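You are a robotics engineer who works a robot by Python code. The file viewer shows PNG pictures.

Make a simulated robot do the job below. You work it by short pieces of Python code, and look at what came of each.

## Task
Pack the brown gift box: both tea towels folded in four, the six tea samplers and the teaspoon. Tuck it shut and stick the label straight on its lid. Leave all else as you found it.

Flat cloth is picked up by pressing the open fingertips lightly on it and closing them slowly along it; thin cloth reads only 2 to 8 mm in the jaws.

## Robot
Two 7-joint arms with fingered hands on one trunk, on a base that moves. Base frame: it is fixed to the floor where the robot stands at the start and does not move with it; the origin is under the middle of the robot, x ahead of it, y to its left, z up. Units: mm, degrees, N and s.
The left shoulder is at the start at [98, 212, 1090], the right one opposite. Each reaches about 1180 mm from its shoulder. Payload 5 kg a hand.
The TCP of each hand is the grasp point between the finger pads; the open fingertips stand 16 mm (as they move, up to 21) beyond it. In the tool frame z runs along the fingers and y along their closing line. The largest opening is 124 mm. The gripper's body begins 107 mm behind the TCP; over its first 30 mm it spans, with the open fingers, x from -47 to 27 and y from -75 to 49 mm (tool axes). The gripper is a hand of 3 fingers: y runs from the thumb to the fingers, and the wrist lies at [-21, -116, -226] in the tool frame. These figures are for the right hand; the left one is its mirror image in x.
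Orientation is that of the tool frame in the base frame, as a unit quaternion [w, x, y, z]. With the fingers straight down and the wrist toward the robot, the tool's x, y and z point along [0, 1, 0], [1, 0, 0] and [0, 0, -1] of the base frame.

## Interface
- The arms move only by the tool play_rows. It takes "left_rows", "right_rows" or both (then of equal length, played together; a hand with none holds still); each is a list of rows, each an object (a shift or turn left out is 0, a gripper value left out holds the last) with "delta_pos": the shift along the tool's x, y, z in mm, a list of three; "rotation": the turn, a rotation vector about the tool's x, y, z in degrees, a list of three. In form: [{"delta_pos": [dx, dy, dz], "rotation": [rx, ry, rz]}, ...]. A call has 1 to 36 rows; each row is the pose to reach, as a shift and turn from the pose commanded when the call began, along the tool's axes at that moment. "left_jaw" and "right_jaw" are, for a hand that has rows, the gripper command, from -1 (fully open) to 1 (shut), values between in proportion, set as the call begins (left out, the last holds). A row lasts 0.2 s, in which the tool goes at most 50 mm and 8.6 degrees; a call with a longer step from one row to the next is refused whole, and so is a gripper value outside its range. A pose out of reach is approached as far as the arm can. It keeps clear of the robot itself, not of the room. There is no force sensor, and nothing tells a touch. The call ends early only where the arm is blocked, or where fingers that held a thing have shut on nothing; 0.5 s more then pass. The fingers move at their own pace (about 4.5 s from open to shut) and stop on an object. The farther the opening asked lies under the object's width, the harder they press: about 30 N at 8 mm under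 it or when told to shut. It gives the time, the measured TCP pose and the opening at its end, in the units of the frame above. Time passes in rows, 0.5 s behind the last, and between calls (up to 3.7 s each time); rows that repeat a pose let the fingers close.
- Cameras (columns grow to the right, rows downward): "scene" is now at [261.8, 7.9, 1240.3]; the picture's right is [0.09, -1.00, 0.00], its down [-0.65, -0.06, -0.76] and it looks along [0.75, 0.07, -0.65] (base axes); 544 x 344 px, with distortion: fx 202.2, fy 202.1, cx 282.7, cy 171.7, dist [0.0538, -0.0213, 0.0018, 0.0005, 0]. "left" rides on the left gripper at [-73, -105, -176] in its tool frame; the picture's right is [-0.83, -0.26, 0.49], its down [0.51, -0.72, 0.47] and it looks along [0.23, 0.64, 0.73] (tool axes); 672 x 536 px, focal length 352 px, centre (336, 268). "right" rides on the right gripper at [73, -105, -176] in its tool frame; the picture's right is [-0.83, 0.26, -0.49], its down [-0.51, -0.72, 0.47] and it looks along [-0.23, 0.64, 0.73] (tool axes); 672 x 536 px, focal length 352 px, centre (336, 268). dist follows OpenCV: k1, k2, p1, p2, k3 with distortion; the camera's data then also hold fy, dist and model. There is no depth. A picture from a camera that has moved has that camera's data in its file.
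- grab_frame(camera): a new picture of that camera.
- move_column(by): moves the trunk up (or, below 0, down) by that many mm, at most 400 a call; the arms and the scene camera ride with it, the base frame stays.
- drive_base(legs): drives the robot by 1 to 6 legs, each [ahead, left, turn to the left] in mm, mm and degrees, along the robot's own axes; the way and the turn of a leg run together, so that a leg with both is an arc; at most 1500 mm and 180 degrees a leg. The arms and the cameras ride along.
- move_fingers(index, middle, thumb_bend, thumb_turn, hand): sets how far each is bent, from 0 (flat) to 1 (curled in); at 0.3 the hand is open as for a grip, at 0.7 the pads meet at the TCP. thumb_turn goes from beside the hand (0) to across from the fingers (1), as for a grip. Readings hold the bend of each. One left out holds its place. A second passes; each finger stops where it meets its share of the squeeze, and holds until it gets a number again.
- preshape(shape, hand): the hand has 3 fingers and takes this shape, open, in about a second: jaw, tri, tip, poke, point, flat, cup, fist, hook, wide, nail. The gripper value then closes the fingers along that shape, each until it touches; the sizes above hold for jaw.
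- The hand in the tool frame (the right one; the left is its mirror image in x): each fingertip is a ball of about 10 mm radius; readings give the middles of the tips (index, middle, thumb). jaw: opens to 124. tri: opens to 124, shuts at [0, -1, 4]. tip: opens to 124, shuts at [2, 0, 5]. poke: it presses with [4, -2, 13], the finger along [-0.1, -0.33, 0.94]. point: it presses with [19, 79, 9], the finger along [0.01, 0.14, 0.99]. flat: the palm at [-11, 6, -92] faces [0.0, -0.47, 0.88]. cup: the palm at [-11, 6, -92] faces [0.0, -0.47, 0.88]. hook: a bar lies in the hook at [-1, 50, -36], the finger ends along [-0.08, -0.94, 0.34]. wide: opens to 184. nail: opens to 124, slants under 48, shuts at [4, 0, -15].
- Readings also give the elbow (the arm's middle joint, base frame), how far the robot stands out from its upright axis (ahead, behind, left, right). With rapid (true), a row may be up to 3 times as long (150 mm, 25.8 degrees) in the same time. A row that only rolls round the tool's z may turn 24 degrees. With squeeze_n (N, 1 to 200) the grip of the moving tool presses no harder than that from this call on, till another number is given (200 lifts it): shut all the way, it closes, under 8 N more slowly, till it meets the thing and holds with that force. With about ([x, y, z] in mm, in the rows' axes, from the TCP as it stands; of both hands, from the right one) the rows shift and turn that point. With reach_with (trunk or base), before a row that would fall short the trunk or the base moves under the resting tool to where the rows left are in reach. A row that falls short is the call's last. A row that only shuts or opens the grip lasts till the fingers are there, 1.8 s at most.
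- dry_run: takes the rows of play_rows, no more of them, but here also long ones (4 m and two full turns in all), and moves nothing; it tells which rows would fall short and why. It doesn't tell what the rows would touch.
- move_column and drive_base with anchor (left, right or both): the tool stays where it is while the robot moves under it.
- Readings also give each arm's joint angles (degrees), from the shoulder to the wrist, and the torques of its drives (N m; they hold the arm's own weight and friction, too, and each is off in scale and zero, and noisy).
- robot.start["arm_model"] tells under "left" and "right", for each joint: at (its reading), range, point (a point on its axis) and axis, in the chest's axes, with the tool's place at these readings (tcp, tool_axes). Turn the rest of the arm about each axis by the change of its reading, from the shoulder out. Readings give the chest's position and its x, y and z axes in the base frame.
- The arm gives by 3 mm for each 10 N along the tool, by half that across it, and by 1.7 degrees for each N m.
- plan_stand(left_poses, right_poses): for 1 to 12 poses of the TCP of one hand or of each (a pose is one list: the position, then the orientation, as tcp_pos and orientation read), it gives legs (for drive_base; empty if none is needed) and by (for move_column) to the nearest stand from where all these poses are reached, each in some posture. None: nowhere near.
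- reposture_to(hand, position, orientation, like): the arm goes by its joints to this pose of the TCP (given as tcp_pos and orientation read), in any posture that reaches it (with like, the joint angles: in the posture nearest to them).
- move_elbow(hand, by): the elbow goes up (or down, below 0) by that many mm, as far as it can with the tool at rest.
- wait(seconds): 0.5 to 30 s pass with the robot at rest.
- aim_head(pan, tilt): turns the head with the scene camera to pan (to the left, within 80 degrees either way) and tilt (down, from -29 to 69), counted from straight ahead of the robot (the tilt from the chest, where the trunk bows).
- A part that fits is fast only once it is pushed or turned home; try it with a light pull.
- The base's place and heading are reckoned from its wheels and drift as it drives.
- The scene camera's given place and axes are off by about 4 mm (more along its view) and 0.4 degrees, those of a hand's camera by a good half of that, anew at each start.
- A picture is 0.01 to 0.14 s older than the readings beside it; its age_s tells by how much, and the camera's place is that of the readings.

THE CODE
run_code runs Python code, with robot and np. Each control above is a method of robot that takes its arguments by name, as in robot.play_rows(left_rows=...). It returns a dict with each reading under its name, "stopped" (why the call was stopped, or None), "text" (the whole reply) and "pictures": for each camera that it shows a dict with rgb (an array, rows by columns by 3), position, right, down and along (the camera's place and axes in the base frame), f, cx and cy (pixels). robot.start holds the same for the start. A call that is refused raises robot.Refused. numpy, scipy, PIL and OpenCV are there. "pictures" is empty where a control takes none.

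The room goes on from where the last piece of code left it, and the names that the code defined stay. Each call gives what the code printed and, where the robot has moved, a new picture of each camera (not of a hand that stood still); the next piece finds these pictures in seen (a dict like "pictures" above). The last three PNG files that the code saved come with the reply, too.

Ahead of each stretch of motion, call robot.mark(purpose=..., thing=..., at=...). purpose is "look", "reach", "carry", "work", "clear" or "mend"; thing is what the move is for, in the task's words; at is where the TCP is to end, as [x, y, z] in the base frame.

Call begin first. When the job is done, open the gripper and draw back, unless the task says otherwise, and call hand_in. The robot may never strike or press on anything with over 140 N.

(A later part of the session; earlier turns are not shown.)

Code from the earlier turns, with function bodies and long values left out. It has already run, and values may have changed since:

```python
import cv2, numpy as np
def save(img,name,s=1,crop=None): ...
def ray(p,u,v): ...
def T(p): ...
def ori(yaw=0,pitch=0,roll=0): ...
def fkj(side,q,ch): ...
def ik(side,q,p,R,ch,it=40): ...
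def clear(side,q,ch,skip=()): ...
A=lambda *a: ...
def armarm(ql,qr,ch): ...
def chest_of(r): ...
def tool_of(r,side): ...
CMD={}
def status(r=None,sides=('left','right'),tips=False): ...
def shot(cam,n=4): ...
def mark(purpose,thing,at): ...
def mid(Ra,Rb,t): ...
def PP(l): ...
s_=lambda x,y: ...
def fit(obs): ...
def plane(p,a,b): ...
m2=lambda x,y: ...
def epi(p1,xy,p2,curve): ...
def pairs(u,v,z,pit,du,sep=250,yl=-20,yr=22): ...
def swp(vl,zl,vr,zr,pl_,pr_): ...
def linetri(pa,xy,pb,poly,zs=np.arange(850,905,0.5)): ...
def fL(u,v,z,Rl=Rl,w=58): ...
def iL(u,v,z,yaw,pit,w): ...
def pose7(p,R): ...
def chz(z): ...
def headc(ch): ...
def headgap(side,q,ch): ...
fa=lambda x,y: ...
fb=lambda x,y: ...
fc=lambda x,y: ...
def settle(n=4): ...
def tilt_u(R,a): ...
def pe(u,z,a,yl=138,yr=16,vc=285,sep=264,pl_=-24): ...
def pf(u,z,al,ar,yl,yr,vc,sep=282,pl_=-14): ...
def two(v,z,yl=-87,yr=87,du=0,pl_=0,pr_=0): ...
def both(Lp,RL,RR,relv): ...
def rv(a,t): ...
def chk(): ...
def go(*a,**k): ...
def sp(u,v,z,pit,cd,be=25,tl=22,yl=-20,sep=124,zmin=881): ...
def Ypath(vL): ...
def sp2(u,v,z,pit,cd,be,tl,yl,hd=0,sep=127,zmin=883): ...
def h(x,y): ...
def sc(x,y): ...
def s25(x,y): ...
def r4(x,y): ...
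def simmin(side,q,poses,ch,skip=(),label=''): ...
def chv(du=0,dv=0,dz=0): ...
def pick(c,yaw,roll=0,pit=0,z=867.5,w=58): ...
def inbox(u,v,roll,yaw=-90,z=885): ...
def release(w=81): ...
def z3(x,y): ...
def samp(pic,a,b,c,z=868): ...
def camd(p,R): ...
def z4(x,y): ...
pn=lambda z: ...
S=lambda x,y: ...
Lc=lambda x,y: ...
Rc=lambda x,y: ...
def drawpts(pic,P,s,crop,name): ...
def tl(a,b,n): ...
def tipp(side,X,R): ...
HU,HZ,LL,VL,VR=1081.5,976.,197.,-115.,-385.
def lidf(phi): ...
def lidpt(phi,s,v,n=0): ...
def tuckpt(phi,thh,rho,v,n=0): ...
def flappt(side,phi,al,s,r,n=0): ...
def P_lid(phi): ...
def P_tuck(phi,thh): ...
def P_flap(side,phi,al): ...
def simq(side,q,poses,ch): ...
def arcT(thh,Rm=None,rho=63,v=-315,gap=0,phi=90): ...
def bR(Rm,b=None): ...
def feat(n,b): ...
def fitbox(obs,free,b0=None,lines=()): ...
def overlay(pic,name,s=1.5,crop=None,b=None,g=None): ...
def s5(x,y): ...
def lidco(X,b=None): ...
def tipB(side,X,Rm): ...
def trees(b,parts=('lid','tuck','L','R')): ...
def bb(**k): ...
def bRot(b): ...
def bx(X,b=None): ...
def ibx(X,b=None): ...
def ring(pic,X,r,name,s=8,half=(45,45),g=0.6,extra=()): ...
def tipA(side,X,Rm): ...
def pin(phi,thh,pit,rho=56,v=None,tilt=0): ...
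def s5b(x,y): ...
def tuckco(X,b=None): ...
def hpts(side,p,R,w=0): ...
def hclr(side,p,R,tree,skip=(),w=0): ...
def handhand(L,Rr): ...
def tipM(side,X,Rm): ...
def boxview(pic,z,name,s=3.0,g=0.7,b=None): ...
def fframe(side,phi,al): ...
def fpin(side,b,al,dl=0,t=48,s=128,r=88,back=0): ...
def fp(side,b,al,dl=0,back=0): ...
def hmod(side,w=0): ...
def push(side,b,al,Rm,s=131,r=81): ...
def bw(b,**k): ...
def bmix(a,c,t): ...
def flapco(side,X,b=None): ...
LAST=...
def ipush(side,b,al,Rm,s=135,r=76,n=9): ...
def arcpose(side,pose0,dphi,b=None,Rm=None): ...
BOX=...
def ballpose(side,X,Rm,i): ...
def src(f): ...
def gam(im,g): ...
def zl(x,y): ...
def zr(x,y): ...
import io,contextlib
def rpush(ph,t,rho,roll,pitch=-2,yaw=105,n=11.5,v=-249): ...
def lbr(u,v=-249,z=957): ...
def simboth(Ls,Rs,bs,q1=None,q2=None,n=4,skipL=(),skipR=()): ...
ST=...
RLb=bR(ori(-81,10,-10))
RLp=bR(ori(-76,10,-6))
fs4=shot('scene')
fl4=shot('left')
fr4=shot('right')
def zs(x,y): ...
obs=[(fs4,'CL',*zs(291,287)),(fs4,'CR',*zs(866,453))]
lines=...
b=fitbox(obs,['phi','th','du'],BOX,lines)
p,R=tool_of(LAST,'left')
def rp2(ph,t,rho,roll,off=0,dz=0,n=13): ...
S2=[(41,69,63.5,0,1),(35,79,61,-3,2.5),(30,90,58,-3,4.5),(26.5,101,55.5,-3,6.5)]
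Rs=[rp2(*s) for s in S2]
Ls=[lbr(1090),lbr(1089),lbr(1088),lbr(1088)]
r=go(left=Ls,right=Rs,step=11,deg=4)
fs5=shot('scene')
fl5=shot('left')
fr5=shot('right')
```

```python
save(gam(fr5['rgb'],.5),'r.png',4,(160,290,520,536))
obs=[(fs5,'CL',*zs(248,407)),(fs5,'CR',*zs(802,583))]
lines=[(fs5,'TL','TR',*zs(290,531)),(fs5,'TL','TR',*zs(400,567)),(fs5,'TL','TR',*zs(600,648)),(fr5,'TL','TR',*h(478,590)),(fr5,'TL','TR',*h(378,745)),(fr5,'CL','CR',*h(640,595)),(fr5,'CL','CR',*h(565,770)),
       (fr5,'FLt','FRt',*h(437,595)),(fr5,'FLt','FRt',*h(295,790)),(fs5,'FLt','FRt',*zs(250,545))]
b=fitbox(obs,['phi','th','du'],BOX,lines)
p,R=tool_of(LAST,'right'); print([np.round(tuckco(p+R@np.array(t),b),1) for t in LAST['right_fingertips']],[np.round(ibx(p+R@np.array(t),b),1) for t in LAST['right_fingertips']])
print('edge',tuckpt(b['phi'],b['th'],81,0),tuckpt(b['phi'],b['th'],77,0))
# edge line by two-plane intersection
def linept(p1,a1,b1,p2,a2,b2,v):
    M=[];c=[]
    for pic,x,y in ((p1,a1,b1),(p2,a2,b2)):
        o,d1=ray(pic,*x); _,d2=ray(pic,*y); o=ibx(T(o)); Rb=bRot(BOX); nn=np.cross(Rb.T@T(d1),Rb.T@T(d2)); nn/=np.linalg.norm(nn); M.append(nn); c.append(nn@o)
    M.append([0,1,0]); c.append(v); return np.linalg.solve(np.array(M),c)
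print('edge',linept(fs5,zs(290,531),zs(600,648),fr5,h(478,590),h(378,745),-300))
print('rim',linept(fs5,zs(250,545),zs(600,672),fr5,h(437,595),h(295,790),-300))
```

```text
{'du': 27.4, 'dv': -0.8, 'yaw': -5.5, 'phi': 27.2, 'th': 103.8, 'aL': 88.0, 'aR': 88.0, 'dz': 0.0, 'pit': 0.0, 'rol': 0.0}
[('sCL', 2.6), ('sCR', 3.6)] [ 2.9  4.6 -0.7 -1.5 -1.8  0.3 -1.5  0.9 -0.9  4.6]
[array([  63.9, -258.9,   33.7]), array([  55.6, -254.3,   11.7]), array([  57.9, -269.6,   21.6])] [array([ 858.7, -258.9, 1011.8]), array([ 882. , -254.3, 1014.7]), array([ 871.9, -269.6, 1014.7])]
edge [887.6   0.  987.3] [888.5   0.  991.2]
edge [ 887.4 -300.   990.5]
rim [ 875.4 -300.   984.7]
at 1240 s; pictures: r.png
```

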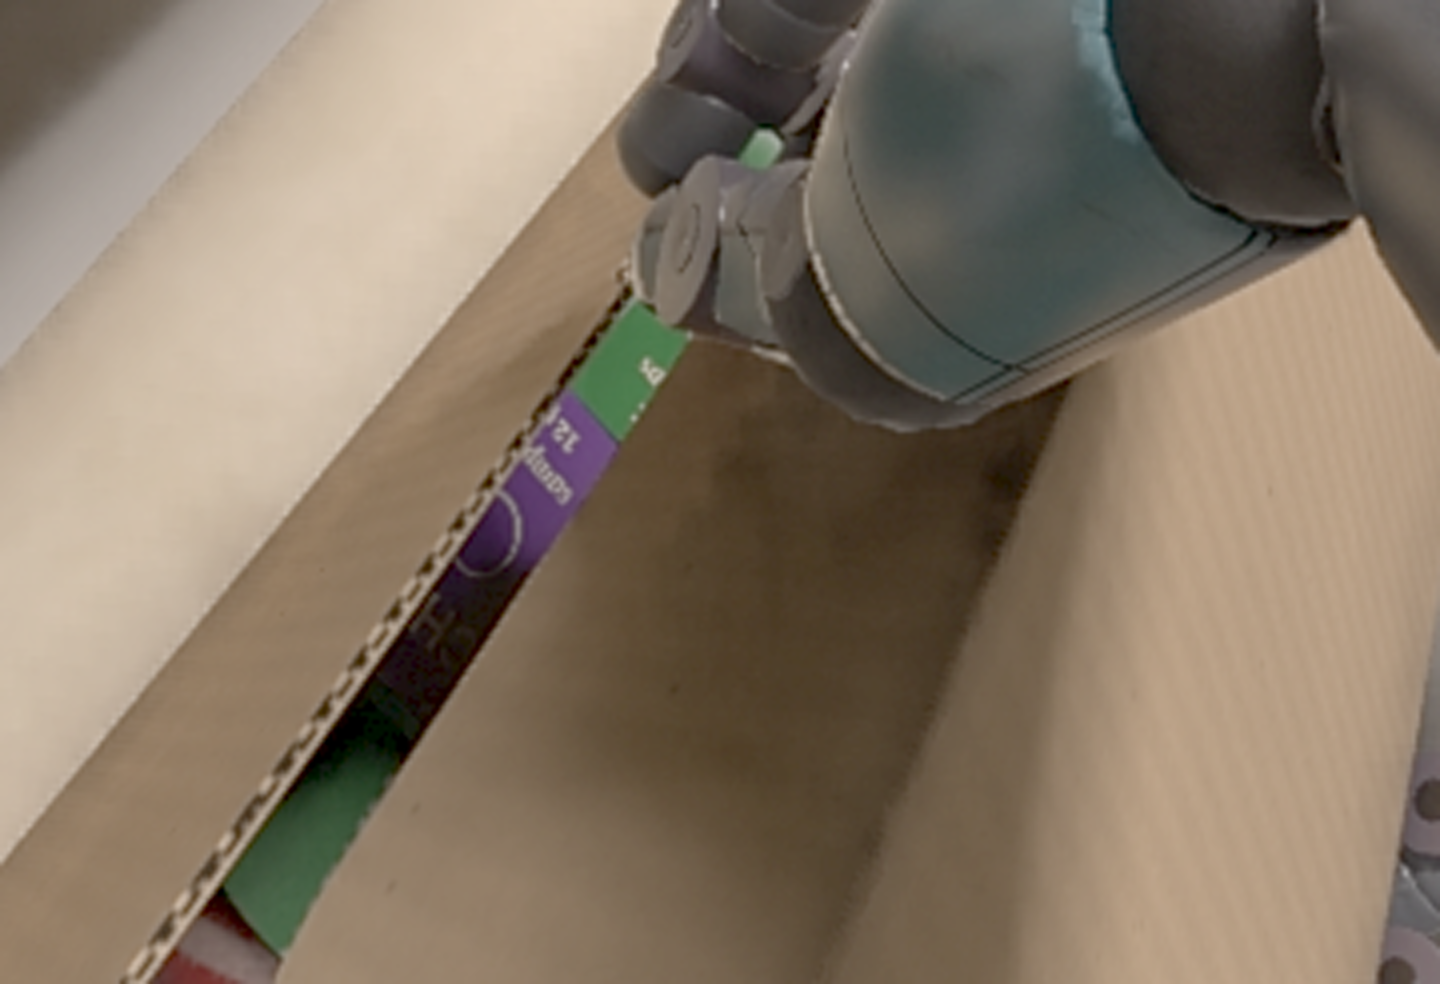

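```python
BOX.update(b)
p0,Rr0=CMD['right']; Rb=bR(np.eye(3)); pl,Rl=CMD['left']
def off(p,u,v,z): return p+Rb@A(u,v,z)
Rs=[(off(p0,0,0,-10),Rr0),(off(p0,-1,0,-19),Rr0),(off(p0,-5,0,-26),Rr0),(off(p0,-12,0,-26.5),Rr0),(off(p0,-20,0,-24),Rr0)]
Ls=[(pl,Rl),(pl,Rl),(pl,Rl),(off(pl,1,0,0),Rl),(off(pl,2.5,0,0),Rl)]
simboth(Ls,Rs,[bb(phi=a,th=c) for a,c in ((24.3,105),(21.7,105),(19.7,102),(19.5,97),(19.5,96))],skipR=('mtip',))
r=go(left=Ls,right=Rs,step=6,deg=4)
status(r,tips=True)
fs6=shot('scene'); fl6=shot('left'); fr6=shot('right')
BOX.update(phi=19.5,th=96)
overlay(fl6,'l.png',g=.7); overlay(fr6,'r.png',g=.6); overlay(fs6,'s.png',5,(290,100,490,270),g=.7)
```

```text
0 [1120 -250  959] [ 896 -252 1008] [ 86   3 -78  55 111 -64 -55] [ 98  71 -95 123 104 -53 -48] {'lbox': (-5, 'tip_'), 'lwall': (71, 'fore'), 'rbox': (5, 'mdip'), 'rcard': (62, 'cam'), 'rsign': (57, 'cam')}
1 [1120 -250  959] [ 895 -252  999] [ 86   3 -78  55 111 -64 -55] [ 97  71 -95 123 104 -52 -48] {'lwall': (71, 'fore'), 'rcard': (54, 'cam'), 'rsign': (49, 'cam'), 'lbox': (-5, 'tip_'), 'rbox': (4, 'mdip')}
2 [1120 -250  959] [ 891 -252  992] [ 86   3 -78  55 111 -64 -55] [ 96  71 -95 124 103 -52 -48] {'lwall': (71, 'fore'), 'rcard': (46, 'cam'), 'rsign': (41, 'cam'), 'lbox': (-5, 'tip_'), 'rbox': (5, 'mdip')}
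3 [1121 -250  959] [ 884 -251  992] [ 86   3 -78  55 111 -64 -55] [ 96  72 -96 125 102 -51 -47] {'lwall': (70, 'fore'), 'rcard': (42, 'cam'), 'rsign': (37, 'cam'), 'lbox': (-4, 'tip_'), 'rbox': (8, 'mdip')}
4 [1123 -251  959] [ 876 -250  994] [ 86   3 -78  54 111 -64 -55] [ 96  72 -96 126 102 -51 -46] {'lwall': (69, 'fore'), 'rcard': (41, 'cam'), 'rsign': (36, 'cam'), 'lbox': (-3, 'tip_'), 'rbox': (16, 'mdip')}
t 1242.3 stopped None base [381.6, -41.8, 21.1] chest [ 381.1 -114.4 1345.3]
left tcp [1122.5 -250.9  959.3] err [-0.4 -0.4  0.4] [0.2 0.1 0.1] w 0.0 elb [ 815.9  163.6 1187. ] q [ 86.   3. -78.  54. 111. -64. -55.] {'wall': (69, 'fore'), 'sign': (139, 'elbow'), 'disp': (203, 'fore')}
right tcp [ 876.6 -250.2  993.9] err [ 0.5  0.  -0.5] [-0.1 -0.1  0.1] w 0.0 elb [ 682.1 -729.7 1306. ] q [ 96.  72. -95. 126. 102. -52. -46.] {'sign': (36, 'cam'), 'wall': (338, 'fore'), 'conv': (389, 'thumb')}
t 1242.3 stopped None base [381.6, -41.8, 21.1] chest [ 381.1 -114.4 1345.3]
left tcp [1122.5 -250.9  959.3] err [-0.4 -0.4  0.4] [0.2 0.1 0.1] w 0.0 elb [ 815.9  163.6 1187. ] q [ 86.   3. -78.  54. 111. -64. -55.] {'wall': (69, 'fore'), 'sign': (139, 'elbow'), 'disp': (203, 'fore')}
   tips [[-9.4, 5.9, 4.6], [14.7, 5.1, 4.1], [-0.2, -8.8, 2.9]] bend [0.7, 0.71, 0.71, 1.0] tau [45.24, -3.36, 13.56, 5.99, 0.89, 0.03, 0.04]
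right tcp [ 876.6 -250.2  993.9] err [ 0.5  0.  -0.5] [-0.1 -0.1  0.1] w 0.0 elb [ 682.1 -729.7 1306. ] q [ 96.  72. -95. 126. 102. -52. -46.] {'sign': (36, 'cam'), 'wall': (338, 'fore'), 'conv': (389, 'thumb')}
   tips [[8.8, 5.9, 5.9], [-15.5, 4.7, 3.7], [0.3, -7.3, 3.2]] bend [0.7, 0.71, 0.7, 1.0] tau [22.64, 5.73, 15.72, 2.0, 0.97, 0.22, 0.18]
at 1242 s; pictures: scene, right, l.png, r.png, s.png
```

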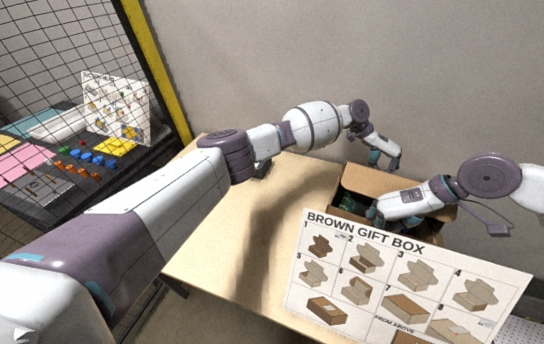

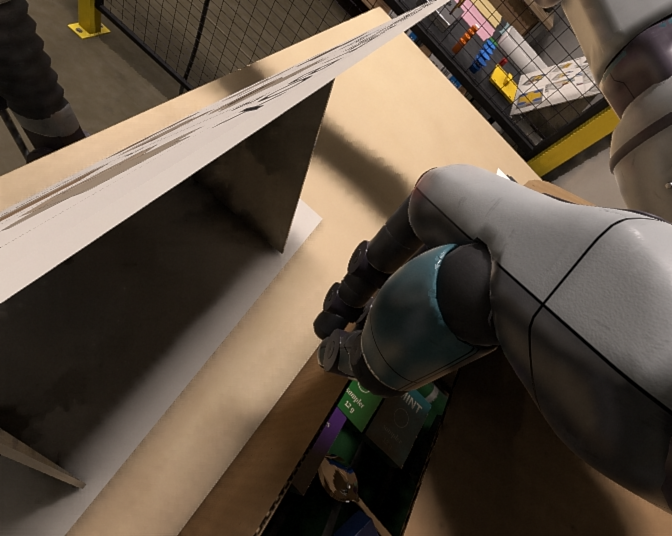

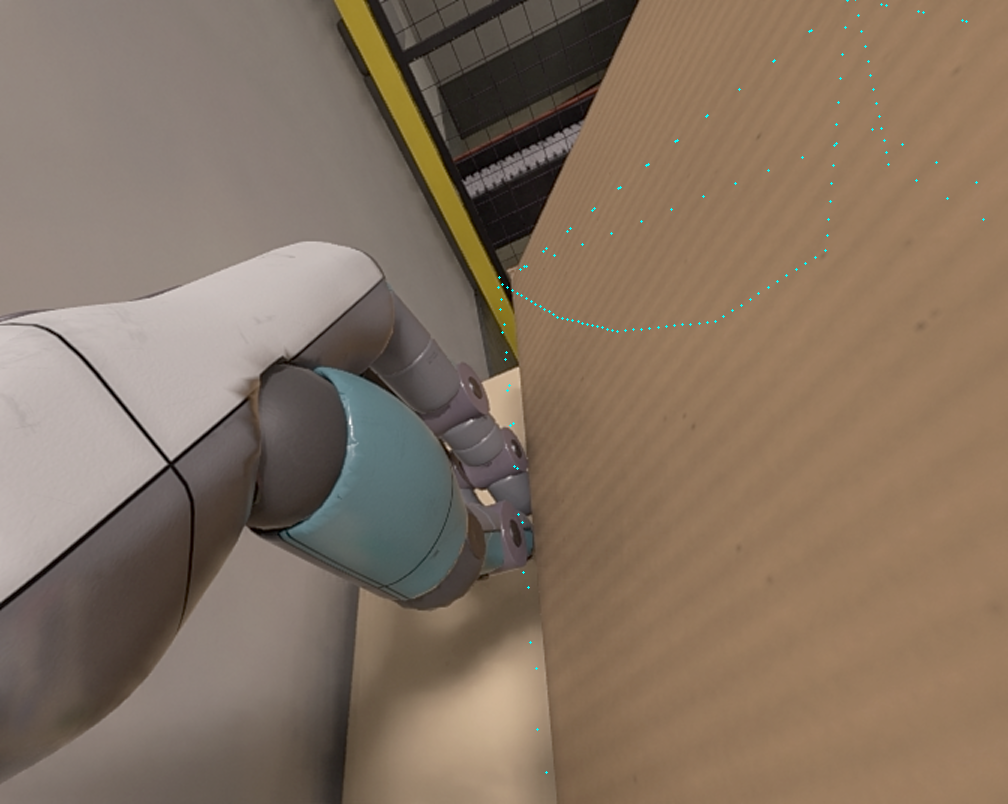

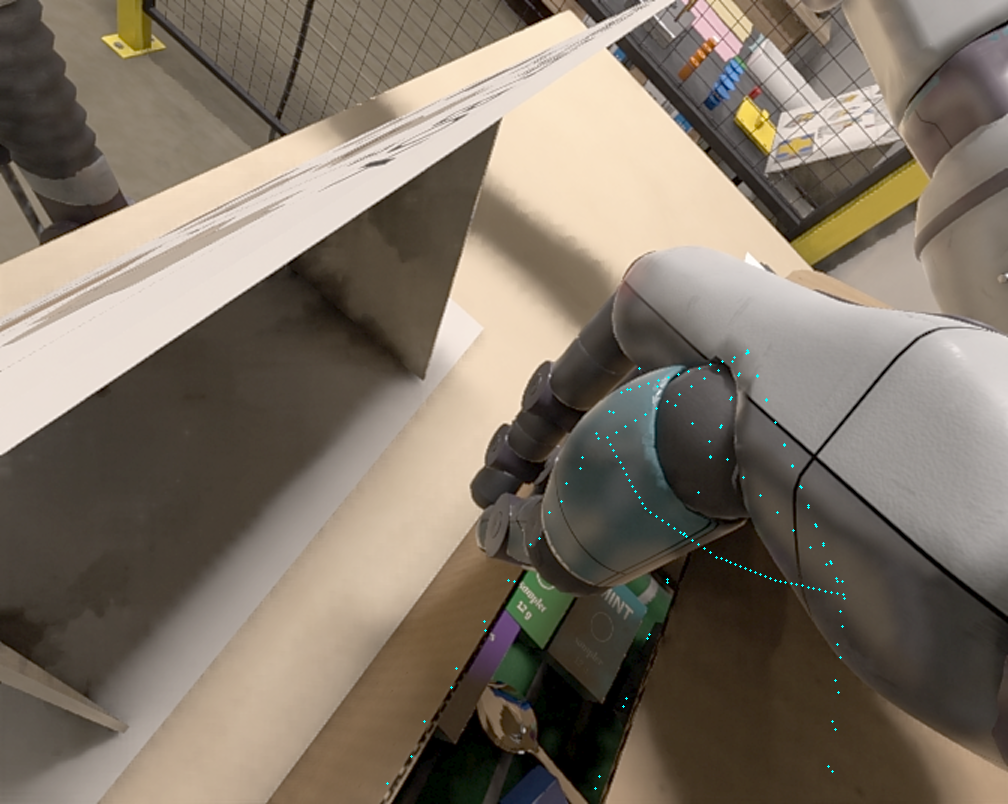

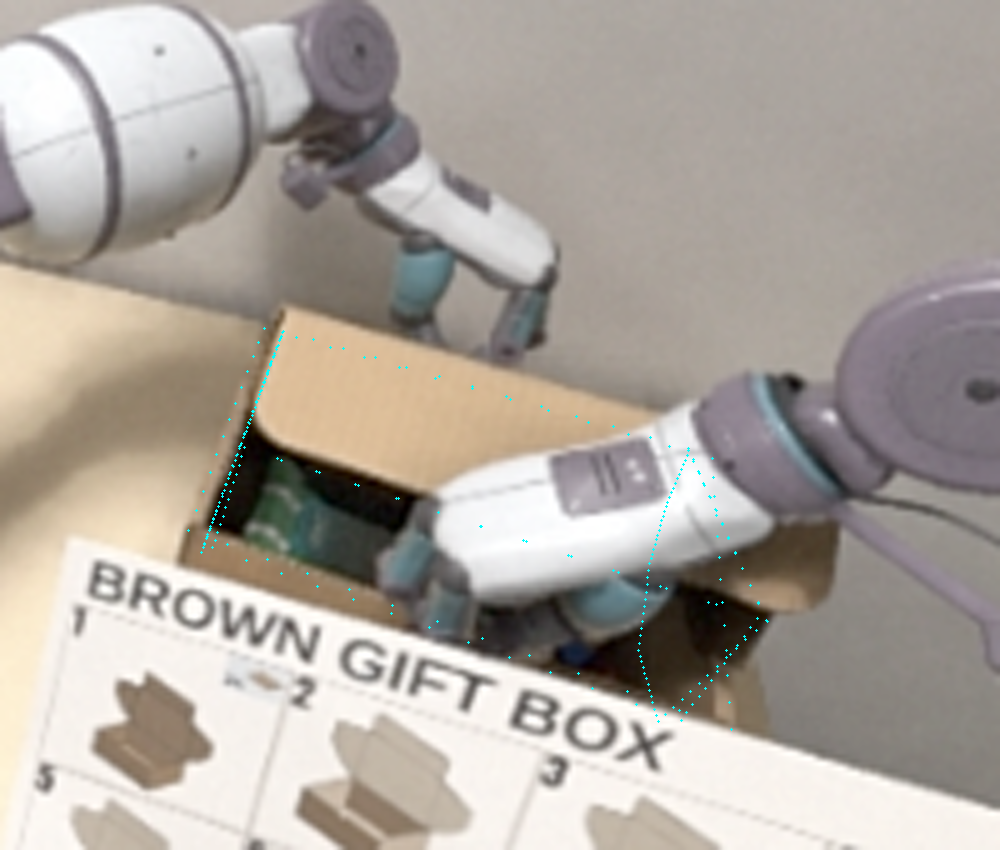

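```python
save(gam(fs6['rgb'],.7),'s.png',6,(310,140,490,260)); save(gam(fr6['rgb'],.4),'r.png',3,(160,200,672,536))
obs=[(fs6,'CL',*zs(283,307))]
lines=[(fs6,'CL','CR',*zs(450,350)),(fs6,'CL','CR',*zs(640,409)),(fs6,'TL','TR',*zs(320,462)),(fs6,'TL','TR',*zs(400,490)),(fs6,'TL','TR',*zs(760,603)),(fr6,'TL','TR',*h(672,612)),(fr6,'TL','TR',*h(606,790)),
       (fr6,'FLt','FRt',*h(490,635)),(fr6,'FLt','FRt',*h(388,800))]
b=fitbox(obs,['phi','th','du'],bb(phi=45,th=70),lines)
p,R=tool_of(LAST,'right'); P,Rr,N=hmod('right'); d=trees(b,('lid','tuck')).query(p+P@R.T)[0]-Rr-1.5
print([(N[i],round(d[i])) for i in np.argsort(d)[:6]]); print('edge',tuckpt(b['phi'],b['th'],81,0))
for x,y in ((527,268),(580,128),(637,3)):
    o,dd=ray(fl6,*h(x,y)); o=ibx(T(o),b); dd=bRot(b).T@T(dd); X=o+dd*(-386-o[1])/dd[1]; print(X, np.degrees(np.arctan2(X[2]-976,1080-X[0])))
```

```text
{'du': 29.6, 'dv': -0.8, 'yaw': -5.5, 'phi': 44.7, 'th': 72.4, 'aL': 88.0, 'aR': 88.0, 'dz': 0.0, 'pit': 0.0, 'rol': 0.0}
[('sCL', 1.2)] [ 1.7 -1.  -0.4 -1.3  1.4  0.9 -0.5  0.9 -1. ]
[('tb', 1), ('tmcp', 9), ('mmcp', 9), ('palm', 15), ('mpip', 25), ('palm', 28)]
edge [ 869.8    0.  1077. ]
[1060.4 -386.   978.5] 7.221022177632498
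[1011.5 -386.  1036.7] 41.568261235680595
[ 975.7 -386.  1073.4] 43.04109747777483
at 1242 s; pictures: s.png, r.png
```

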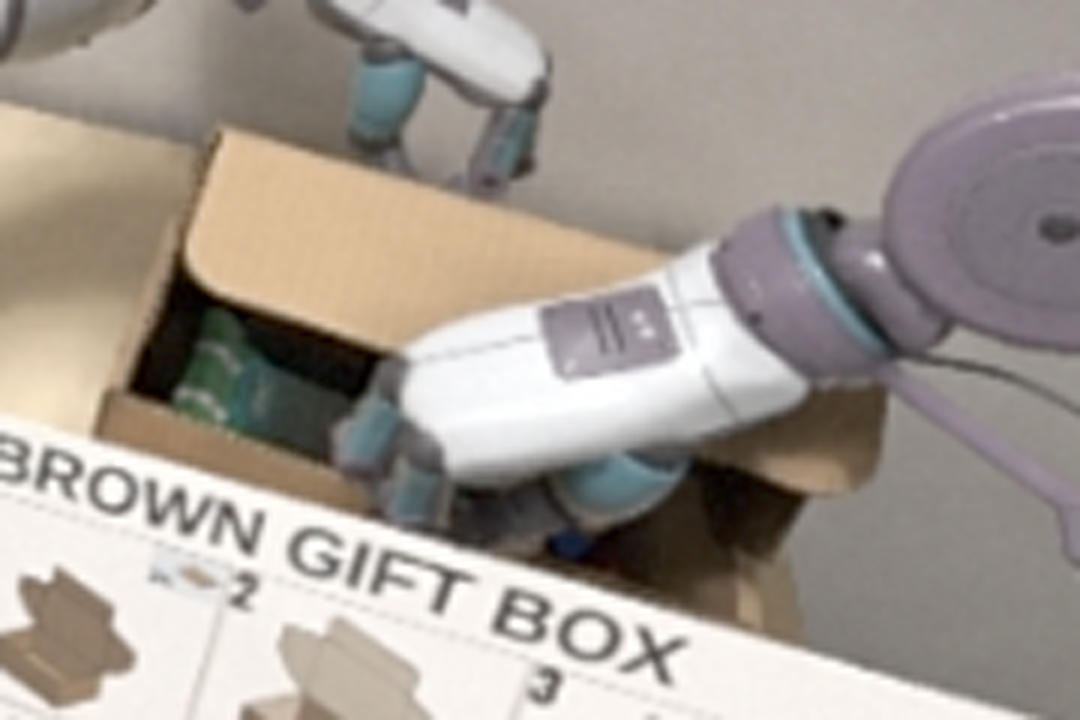

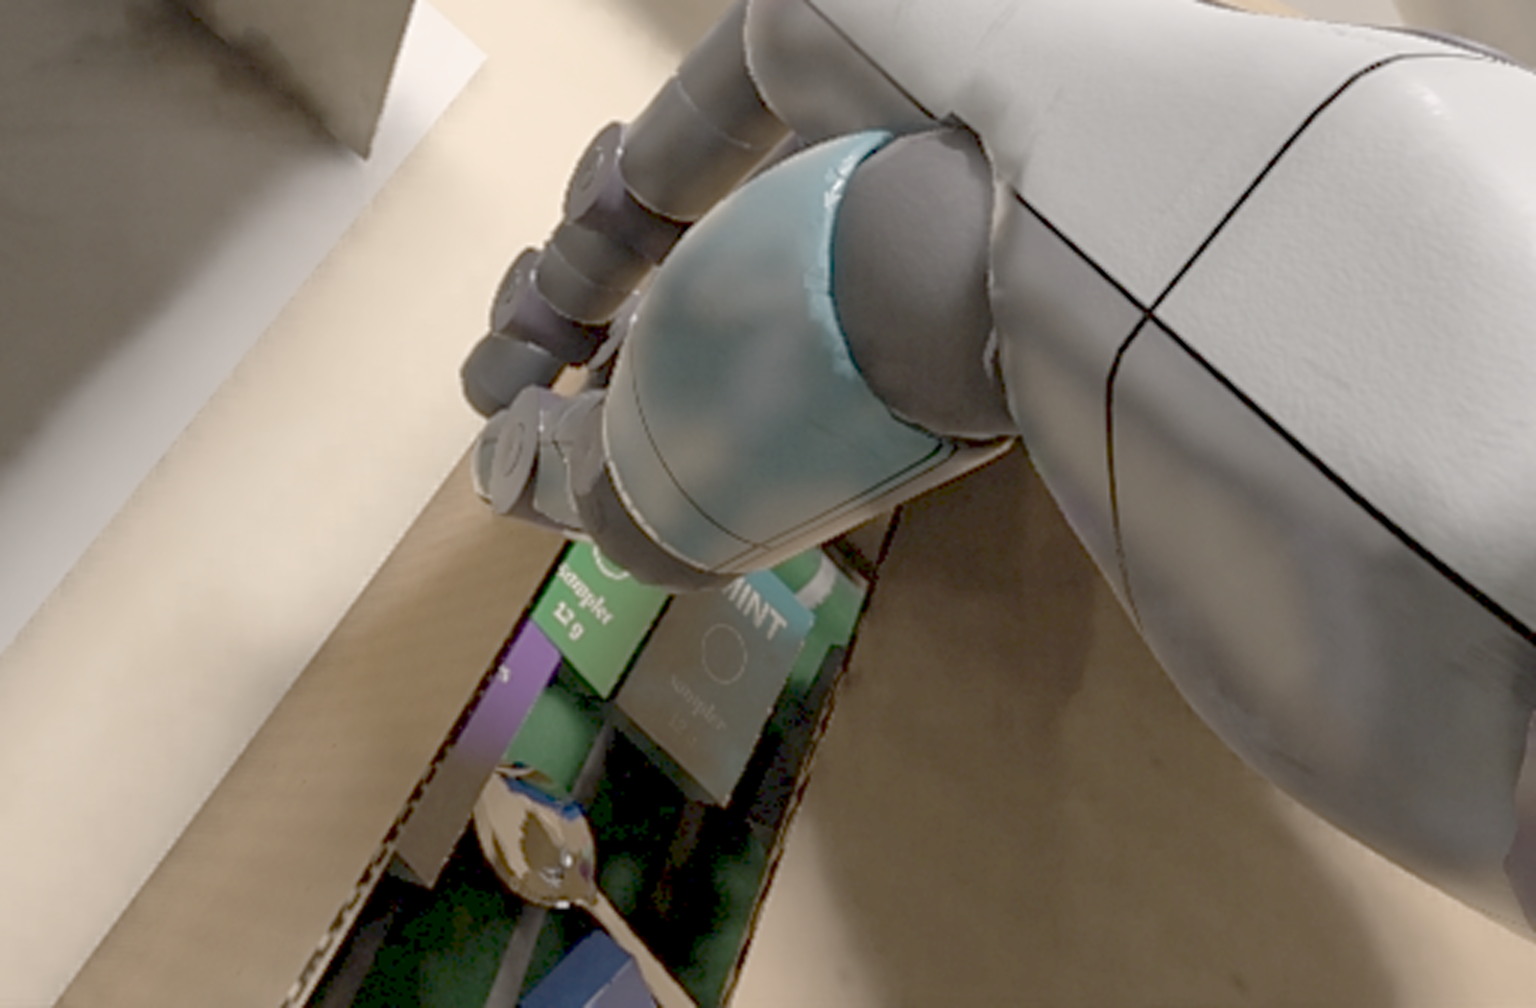

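```python
BOX.update(b)
for x,y in ((520,370),(537,570),(556,795)):
    o,d=ray(fl6,*h(x,y)); o=T(o); d=T(d); print(ibx(o+d*(975-o[2])/d[2]))
p,R=tool_of(LAST,'left'); print([np.round(ibx(p+R@np.array(t)),1) for t in LAST['left_fingertips']])
BL=bb(du=BOX['du']-8)
qL=np.array(LAST['left_joint angles']); qR=np.array(LAST['right_joint angles']); ch=chest_of(LAST)
W=110
PL,RrL,NL=hmod('left',W); print(PL[[0,6,10]])
def strad(yaw,phi,roll=0,z=957,v=-249,u=1093.5):
    # fingers behind back wall, thumb on the lid: solve the pitch
    def pose(pit):
        R=bR(ori(yaw,pit,roll),BL); Rb_=ori(yaw,pit,roll); k=0 if (Rb_@PL[0])[0]<(Rb_@PL[6])[0] else 6
        p=bx(A(u,v,z),BL)-R@PL[k]; return p,R
    def f(pit):
        p,R=pose(pit); Y=ibx(p+R@PL[10],BL)-A(HU,0,HZ); e,nn=lidf(phi); return Y@nn-11.5,Y@e,Y[1]
    from scipy.optimize import brentq
    pit=brentq(lambda a:f(a)[0],-70,10); return pose(pit),pit,f(pit)
for yaw in (0,-20,-35,-50):
  for roll in (0,-15,15):
    for phi in (28,):
        (p,R),pit,ff=strad(yaw,phi,roll)
        with contextlib.redirect_stdout(io.StringIO()):
            q=simmin('left',qL,[(p+A(20,0,60),R),(p,R)],ch)
        e=np.linalg.norm(fkj('left',q,ch)[0]-p)
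        b2=dict(BL,phi=phi,th=90); d=trees(b2,('lid','tuck','box')).query(p+PL@R.T)[0]-RrL-1.5; i=np.argsort(d)[:4]
        rp=rpush(27,101,55,-3); qr,_=ik('right',qR,*rp,ch)
        print(yaw,roll,'pit',round(pit),'s,v',np.round(ff[1:]),'e',round(e),np.round(q).astype(int),[(NL[k],round(d[k])) for k in i],list(clear('left',q,ch).items())[:2],handhand((p,R),rp),armarm(q,qr,ch)[0])
```

```text
[1072.6 -304.4  975. ]
[1075.  -203.5  975. ]
[1076.5 -144.6  975. ]
[array([1083.6, -246.9,  957.5]), array([1107.1, -243. ,  953.6]), array([1090.6, -231.2,  955. ])]
[[ -8.  64.   5.]
 [ 15.  64.   5.]
 [  0. -65.   3.]]
0 0 pit -37 s,v [ 107. -264.] e 0 [ 106   -6 -104   61   97  -78   51] [('ttip', 1), ('d0', 11), ('tip', 11), ('mtip', 11)] [('wall', (122, 'knuckle')), ('table', (170, 'knuckle'))] (92, 'cam', 'wrist') 90
0 -15 pit -36 s,v [ 108. -263.] e 0 [ 104    2 -101   69   99  -68   60] [('ttip', 1), ('tip', 10), ('mtip', 11), ('d0', 12)] [('wall', (122, 'knuckle')), ('table', (171, 'knuckle'))] (106, 'cam', 'wrist') 104
0 15 pit -36 s,v [ 108. -242.] e 0 [ 108  -11 -107   58   93  -85   45] [('ttip', 0), ('mtip', 10), ('d0', 10), ('tip', 11)] [('wall', (123, 'knuckle')), ('table', (171, 'knuckle'))] (79, 'cam', 'wrist') 77
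-20 0 pit -35 s,v [ 100. -206.] e 0 [ 106   -3 -103   63   95  -77   31] [('ttip', 0), ('d0', 9), ('tip', 11), ('dip', 13)] [('wall', (120, 'knuckle')), ('table', (171, 'knuckle'))] (75, 'cam', 'wrist') 70
-20 -15 pit -36 s,v [ 100. -206.] e 0 [102   1 -99  63 102 -74  34] [('ttip', 0), ('d0', 11), ('tip', 11), ('dip', 15)] [('wall', (106, 'fore')), ('table', (166, 'knuckle'))] (118, 'cam', 'wrist') 110
-20 15 pit -34 s,v [ 100. -207.] e 0 [ 108   -8 -107   64   88  -80   29] [('ttip', 0), ('d0', 8), ('dip', 10), ('tip', 11)] [('wall', (131, 'knuckle')), ('table', (172, 'knuckle'))] (43, 'cam', 'wrist') 36
-35 0 pit -32 s,v [  88. -180.] e 0 [ 105   -2 -102   65   93  -75   17] [('ttip', 0), ('d0', 8), ('dip', 10), ('tip', 11)] [('wall', (124, 'knuckle')), ('table', (172, 'knuckle'))] (68, 'cam', 'wrist') 55
-35 -15 pit -33 s,v [  88. -180.] e 0 [101   0 -98  60 102 -75  16] [('ttip', 0), ('d0', 10), ('tip', 11), ('dip', 14)] [('wall', (96, 'fore')), ('table', (166, 'knuckle'))] (117, 'cam', 'wrist') 105
-35 15 pit -31 s,v [  88. -181.] e 0 [ 108   -4 -106   70   84  -75   18] [('ttip', 0), ('dip', 6), ('d0', 6), ('tip', 11)] [('wall', (140, 'knuckle')), ('table', (172, 'knuckle'))] (29, 'cam', 'palm') 9
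-50 0 pit -27 s,v [  68. -157.] e 0 [ 104    1 -100   67   92  -71    2] [('ttip', 1), ('d0', 6), ('dip', 7), ('tip', 11)] [('wall', (129, 'knuckle')), ('table', (173, 'knuckle'))] (70, 'cam', 'palm') 59
-50 -15 pit -28 s,v [  68. -157.] e 0 [100   0 -95  58 102 -75  -1] [('ttip', 1), ('d0', 8), ('tip', 11), ('dip', 12)] [('wall', (87, 'fore')), ('table', (167, 'knuckle'))] (123, 'cam', 'palm') 111
-50 15 pit -27 s,v [  69. -157.] e 0 [ 107    0 -104   76   80  -68    6] [('ttip', 1), ('dip', 1), ('d0', 4), ('tip', 11)] [('wall', (149, 'knuckle')), ('sign', (169, 'cam'))] (21, 'cam', 'palm') 13
at 1242 s; pictures: none, as the robot has not moved
```

```python
(pS,RS),pit,ff=strad(-15,27.5,-12); print(pS,pit,ff)
def lth(phi,s=103,n=11.5,v=ff[2],R=None):
    R=RS if R is None else R
    return bx(lidpt(phi,s,v,n),BL)-R@PL[10],R
print(lth(27.5,ff[1])[0])
HW={'left':0,'right':0}
_hclr0=globals().get('_hclr0',hclr)
def hclr(side,p,R,tree,skip=(),w=None): return _hclr0(side,p,R,tree,skip,HW[side] if w is None else w)
HW['left']=W
pl,Rl=CMD['left']; p0,Rr0=CMD['right']
Lpre=lth(60,100,28)
Ls=[(off(pl,14,0,10),mid(Rl,RS,.05)),(off(pl,26,2,42),mid(Rl,RS,.35)),(Lpre[0]+A(8,0,6),mid(Rl,RS,.75)),Lpre]
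Rq=bR(ori(104,-1,2))
Rs=[(off(p0,-12,0,10),Rr0),(off(p0,-22,0,60),mid(Rr0,Rq,.4)),(off(p0,-24,0,120),mid(Rr0,Rq,.8)),(off(p0,-22,0,160),Rq)]
for a,c in ((44.7,72),(44,55),(52,55),(60,55)):
    print(a,c); bq=bb(phi=a,th=c); simboth(Ls,Rs,[bq]*4)
```

```text
[1071.1 -235.2  997.6] -36.3769889745857 (np.float64(1.3145040611561853e-13), np.float64(102.96643836445446), np.float64(-214.2033053557183))
[1071.1 -235.2  997.6]
44.7 72
0 [1137 -252  969] [ 864 -249 1004] [ 88   2 -78  51 111 -65 -52] [ 96  73 -95 128 101 -52 -44] {'lbox': (-6, 'tip_'), 'larmbox': (71, 'fore'), 'lwall': (58, 'fore'), 'rbox': (4, 'tb'), 'rcard': (42, 'cam'), 'rsign': (37, 'cam')}
1 [1149 -251 1001] [ 854 -248 1054] [ 95   0 -85  52 106 -64 -23] [100  74 -92 130 106 -56 -42] {'lbox': (-4, 'ttip'), 'lwall': (57, 'fore'), 'rbox': (11, 'tmcp'), 'rcard': (39, 'mcp'), 'rsign': (33, 'knuckle')}
2 [1139 -241 1046] [ 852 -248 1114] [103  -2 -93  52 103 -72  13] [104  74 -89 129 113 -62 -39] {'lbox': (16, 'ttip'), 'lwall': (56, 'knuckle'), 'rbox': (21, 'mtip'), 'rcard': (39, 'pip'), 'rsign': (41, 'knuckle')}
3 [1131 -241 1040] [ 854 -248 1154] [105  -6 -98  47 103 -79  29] [107  74 -86 128 117 -66 -38] {'lbox': (36, 'ttip'), 'lwall': (55, 'knuckle'), 'rbox': (41, 'mtip'), 'rcard': (47, 'tip')}
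44 55
0 [1137 -252  969] [ 864 -249 1004] [ 88   2 -78  51 111 -65 -52] [ 96  73 -95 128 101 -52 -44] {'lbox': (-6, 'tip_'), 'larmbox': (72, 'fore'), 'lwall': (58, 'fore'), 'rbox': (-14, 'tb'), 'rcard': (42, 'cam'), 'rsign': (37, 'cam')}
1 [1149 -251 1001] [ 854 -248 1054] [ 95   0 -85  52 106 -64 -23] [100  74 -92 130 106 -56 -42] {'lbox': (-4, 'ttip'), 'lwall': (57, 'fore'), 'rbox': (5, 'tb'), 'rcard': (39, 'mcp'), 'rsign': (33, 'knuckle')}
2 [1139 -241 1046] [ 852 -248 1114] [103  -2 -93  52 103 -72  13] [104  74 -89 129 113 -62 -39] {'lbox': (17, 'ttip'), 'lwall': (56, 'knuckle'), 'rbox': (13, 'mdip'), 'rcard': (39, 'pip'), 'rsign': (41, 'knuckle')}
3 [1131 -241 1040] [ 854 -248 1154] [105  -6 -98  47 103 -79  29] [107  74 -86 128 117 -66 -38] {'lbox': (37, 'ttip'), 'lwall': (55, 'knuckle'), 'rbox': (20, 'mtip'), 'rcard': (47, 'tip')}
52 55
0 [1137 -252  969] [ 864 -249 1004] [ 88   2 -78  51 111 -65 -52] [ 96  73 -95 128 101 -52 -44] {'lbox': (-6, 'tip_'), 'larmbox': (58, 'fore'), 'lwall': (58, 'fore'), 'rbox': (1, 'palm'), 'rarmbox': (52, 'fore'), 'rcard': (42, 'cam'), 'rsign': (37, 'cam')}
1 [1149 -251 1001] [ 854 -248 1054] [ 95   0 -85  52 106 -64 -23] [100  74 -92 130 106 -56 -42] {'lbox': (-4, 'ttip'), 'larmbox': (63, 'fore'), 'lwall': (57, 'fore'), 'rbox': (16, 'tb'), 'rarmbox': (72, 'fore'), 'rcard': (39, 'mcp'), 'rsign': (33, 'knuckle')}
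2 [1139 -241 1046] [ 852 -248 1114] [103  -2 -93  52 103 -72  13] [104  74 -89 129 113 -62 -39] {'lbox': (12, 'ttip'), 'lwall': (56, 'knuckle'), 'rbox': (27, 'tmcp'), 'rcard': (39, 'pip'), 'rsign': (41, 'knuckle')}
3 [1131 -241 1040] [ 854 -248 1154] [105  -6 -98  47 103 -79  29] [107  74 -86 128 117 -66 -38] {'lbox': (23, 'ttip'), 'lwall': (55, 'knuckle'), 'rbox': (31, 'mtip'), 'rcard': (47, 'tip')}
60 55
0 [1137 -252  969] [ 864 -249 1004] [ 88   2 -78  51 111 -65 -52] [ 96  73 -95 128 101 -52 -44] {'lbox': (-6, 'tip_'), 'larmbox': (46, 'fore'), 'lwall': (58, 'fore'), 'rbox': (6, 'palm'), 'rarmbox': (28, 'fore'), 'rcard': (42, 'cam'), 'rsign': (37, 'cam')}
1 [1149 -251 1001] [ 854 -248 1054] [ 95   0 -85  52 106 -64 -23] [100  74 -92 130 106 -56 -42] {'lbox': (-4, 'ttip'), 'larmbox': (47, 'fore'), 'lwall': (57, 'fore'), 'rbox': (23, 'palm'), 'rarmbox': (50, 'fore'), 'rcard': (39, 'mcp'), 'rsign': (33, 'knuckle')}
2 [1139 -241 1046] [ 852 -248 1114] [103  -2 -93  52 103 -72  13] [104  74 -89 129 113 -62 -39] {'lbox': (6, 'ttip'), 'larmbox': (65, 'fore'), 'lwall': (56, 'knuckle'), 'rbox': (45, 'tb'), 'rcard': (39, 'pip'), 'rsign': (41, 'knuckle')}
3 [1131 -241 1040] [ 854 -248 1154] [105  -6 -98  47 103 -79  29] [107  74 -86 128 117 -66 -38] {'lbox': (9, 'ttip'), 'lwall': (55, 'knuckle'), 'rbox': (53, 'mdip'), 'rcard': (47, 'tip')}
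at 1242 s; pictures: none, as the robot has not moved
```

```python
Lpre=lth(58,100,28)
Ls=[(off(pl,15,0,12),mid(Rl,RS,.03)),(off(pl,27,2,55),mid(Rl,RS,.35)),(Lpre[0]+A(8,0,6),mid(Rl,RS,.75)),Lpre]
go(left=Ls,right=Rs,dry=True)
mark('mend','lid and tuck flap',Lpre[0])
r=go(left=Ls,right=Rs,wl=W,step=14,deg=5)
status(r,tips=True)
fs7=shot('scene'); fl7=shot('left'); fr7=shot('right')
overlay(fl7,'l.png',g=.7,b=dict(BL)); overlay(fr7,'r.png',g=.6); overlay(fs7,'s.png',5,(290,100,490,270),g=.7)
```

```text
13 rows: every row is in reach
t 1246.4 stopped None base [381.6, -41.9, 21.1] chest [ 382.3 -113.9 1343.6]
left tcp [1127.6 -240.2 1039.8] err [0.  0.4 0.3] [-0.  -0.1  0.1] w 110.2 elb [ 846.    95.3 1320. ] q [104.  -6. -95.  49. 100. -80.  30.] {'wall': (58, 'knuckle'), 'sign': (169, 'elbow'), 'disp': (350, 'elbow')}
right tcp [ 854.3 -248.5 1154.6] err [ 0.1 -0.4  0.2] [ 0.2 -0.3 -0.1] w 0.0 elb [ 673.7 -736.2 1349.1] q [109.  74. -88. 128. 117. -65. -38.] {'sign': (108, 'knuckle'), 'wall': (344, 'fore'), 'post': (472, 'elbow')}
t 1246.4 stopped None base [381.6, -41.9, 21.1] chest [ 382.3 -113.9 1343.6]
left tcp [1127.6 -240.2 1039.8] err [0.  0.4 0.3] [-0.  -0.1  0.1] w 110.2 elb [ 846.    95.3 1320. ] q [104.  -6. -95.  49. 100. -80.  30.] {'wall': (58, 'knuckle'), 'sign': (169, 'elbow'), 'disp': (350, 'elbow')}
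   tips [[-8.1, 65.1, 5.3], [14.4, 64.5, 4.9], [-0.7, -66.2, 3.2]] bend [0.34, 0.34, 0.35, 0.98] tau [45.56, -0.06, 12.95, -0.65, 0.07, -0.18, -0.13]
right tcp [ 854.3 -248.5 1154.6] err [ 0.1 -0.4  0.2] [ 0.2 -0.3 -0.1] w 0.0 elb [ 673.7 -736.2 1349.1] q [109.  74. -88. 128. 117. -65. -38.] {'sign': (108, 'knuckle'), 'wall': (344, 'fore'), 'post': (472, 'elbow')}
   tips [[8.8, 5.9, 5.9], [-15.5, 4.7, 3.7], [0.3, -7.3, 3.2]] bend [0.7, 0.71, 0.7, 1.0] tau [21.69, -0.68, 16.12, -1.75, 1.14, 0.18, 0.18]
at 1246 s; pictures: scene, right, left, l.png, r.png, s.png
```

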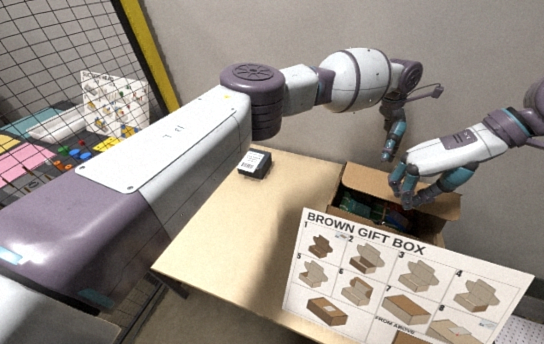

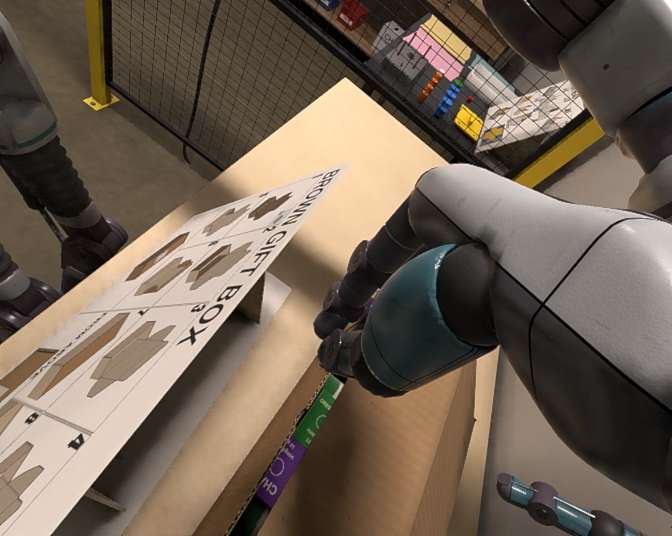

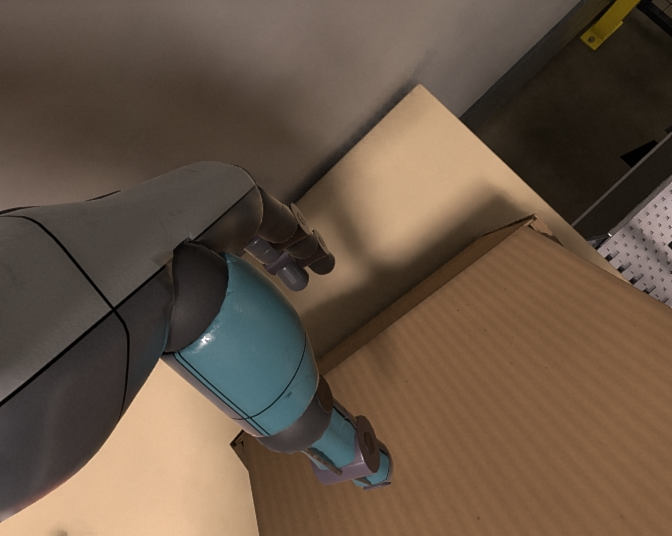

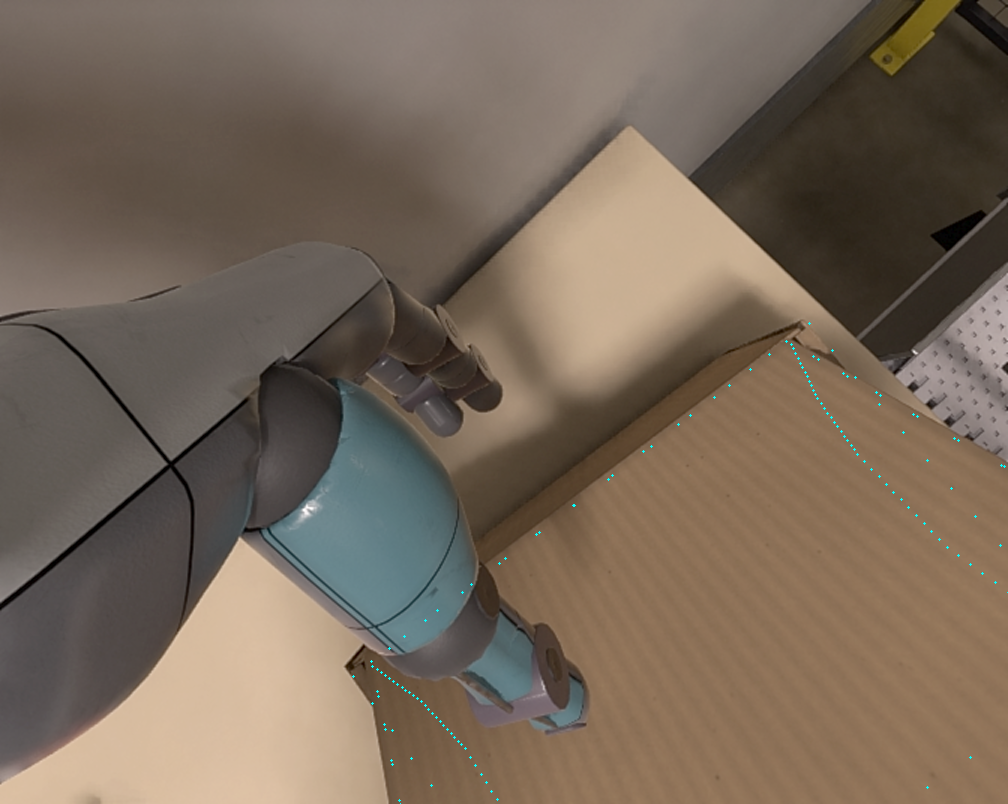

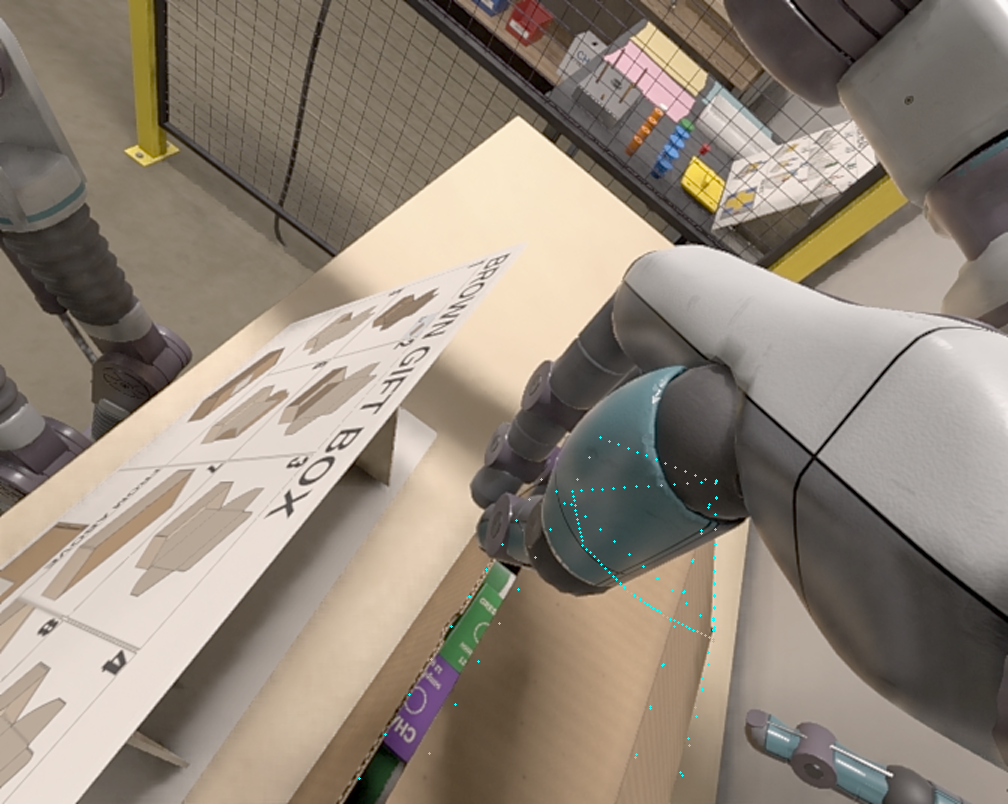

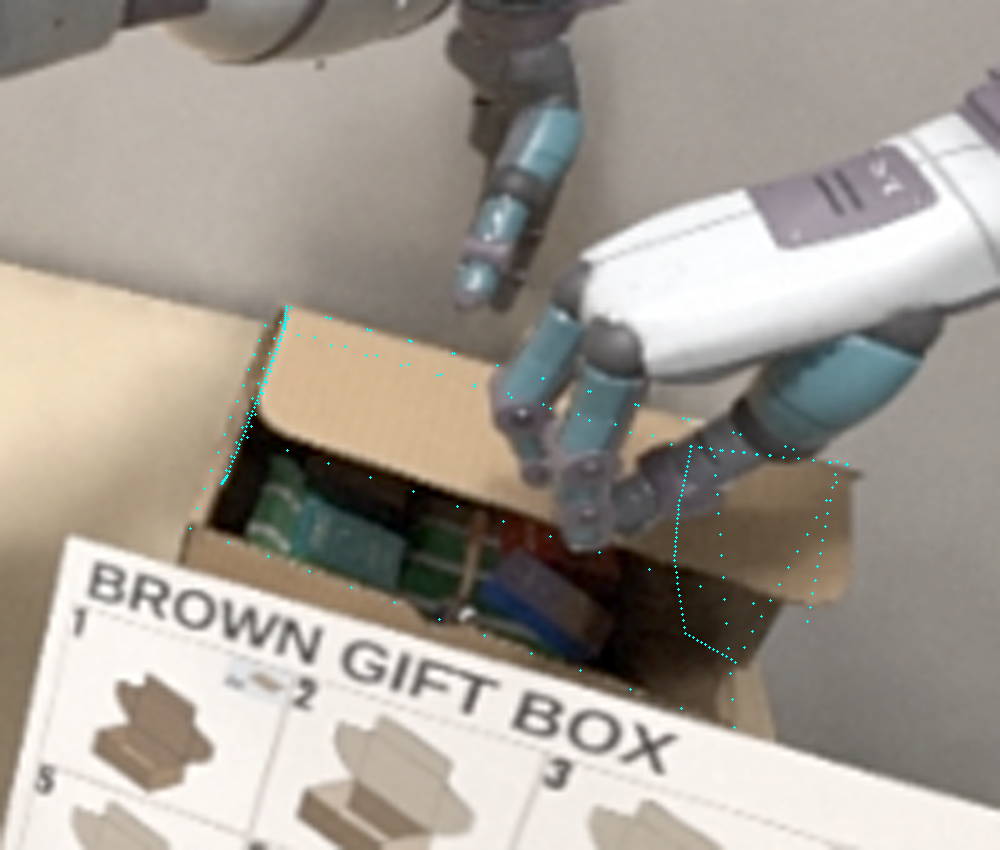

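```python
save(gam(fl7['rgb'],.6),'l.png',3,(200,180,620,500)); save(gam(fr7['rgb'],.6),'r.png',4,(160,320,520,536))
obs=[(fs7,'CL',*zs(285,305)),(fs7,'CR',*zs(860,473))]
lines=[(fs7,'TL','TR',*zs(330,450)),(fs7,'TL','TR',*zs(450,490)),(fs7,'TL','TR',*zs(720,580)),(fr7,'TL','TR',*h(512,585)),(fr7,'TL','TR',*h(405,770)),(fr7,'CL','CR',*h(685,590)),(fr7,'CL','CR',*h(620,790)),
       (fr7,'FLt','FRt',*h(488,566)),(fr7,'FLt','FRt',*h(340,800)),(fs7,'FLt','FRt',*zs(250,545))]
b=fitbox(obs,['phi','th','du'],bb(phi=45,th=62),lines); BOX.update(b)
BL=fitbox([(fl7,'HR',*h(792,337)),(fl7,'BRb',*h(722,354))],['du','dv','yaw','phi'],dict(BL,phi=45,th=62),[(fl7,'HL','HR',*h(500,562)),(fl7,'HL','HR',*h(650,445)),(fl7,'HL','HR',*h(364,660)),(fl7,'BLb','BRb',*h(500,525)),(fl7,'HL','CL',*h(388,790)),(fl7,'HL','CL',*h(374,710)),(fl7,'HR','CR',*h(1000,463)),(fl7,'HR','CR',*h(880,395))])
```

```text
{'du': 28.6, 'dv': -0.8, 'yaw': -5.5, 'phi': 44.5, 'th': 57.8, 'aL': 88.0, 'aR': 88.0, 'dz': 0.0, 'pit': 0.0, 'rol': 0.0}
[('sCL', 2.0), ('sCR', 4.9)] [ 0.8  0.3 -0.7 -0.9 -2.4  2.1 -0.6  1.3 -1.2  3.7]
{'du': 23.1, 'dv': 0.8, 'yaw': -5.9, 'phi': 44.1, 'th': 62.0, 'aL': 88.0, 'aR': 88.0, 'dz': 0.0, 'pit': 0.0, 'rol': 0.0}
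[('lHR', 1.2), ('lBRb', 2.2)] [-0.8  0.3  1.5 -0.6 -0.   1.   0.6 -0.7]
at 1246 s; pictures: l.png, r.png
```

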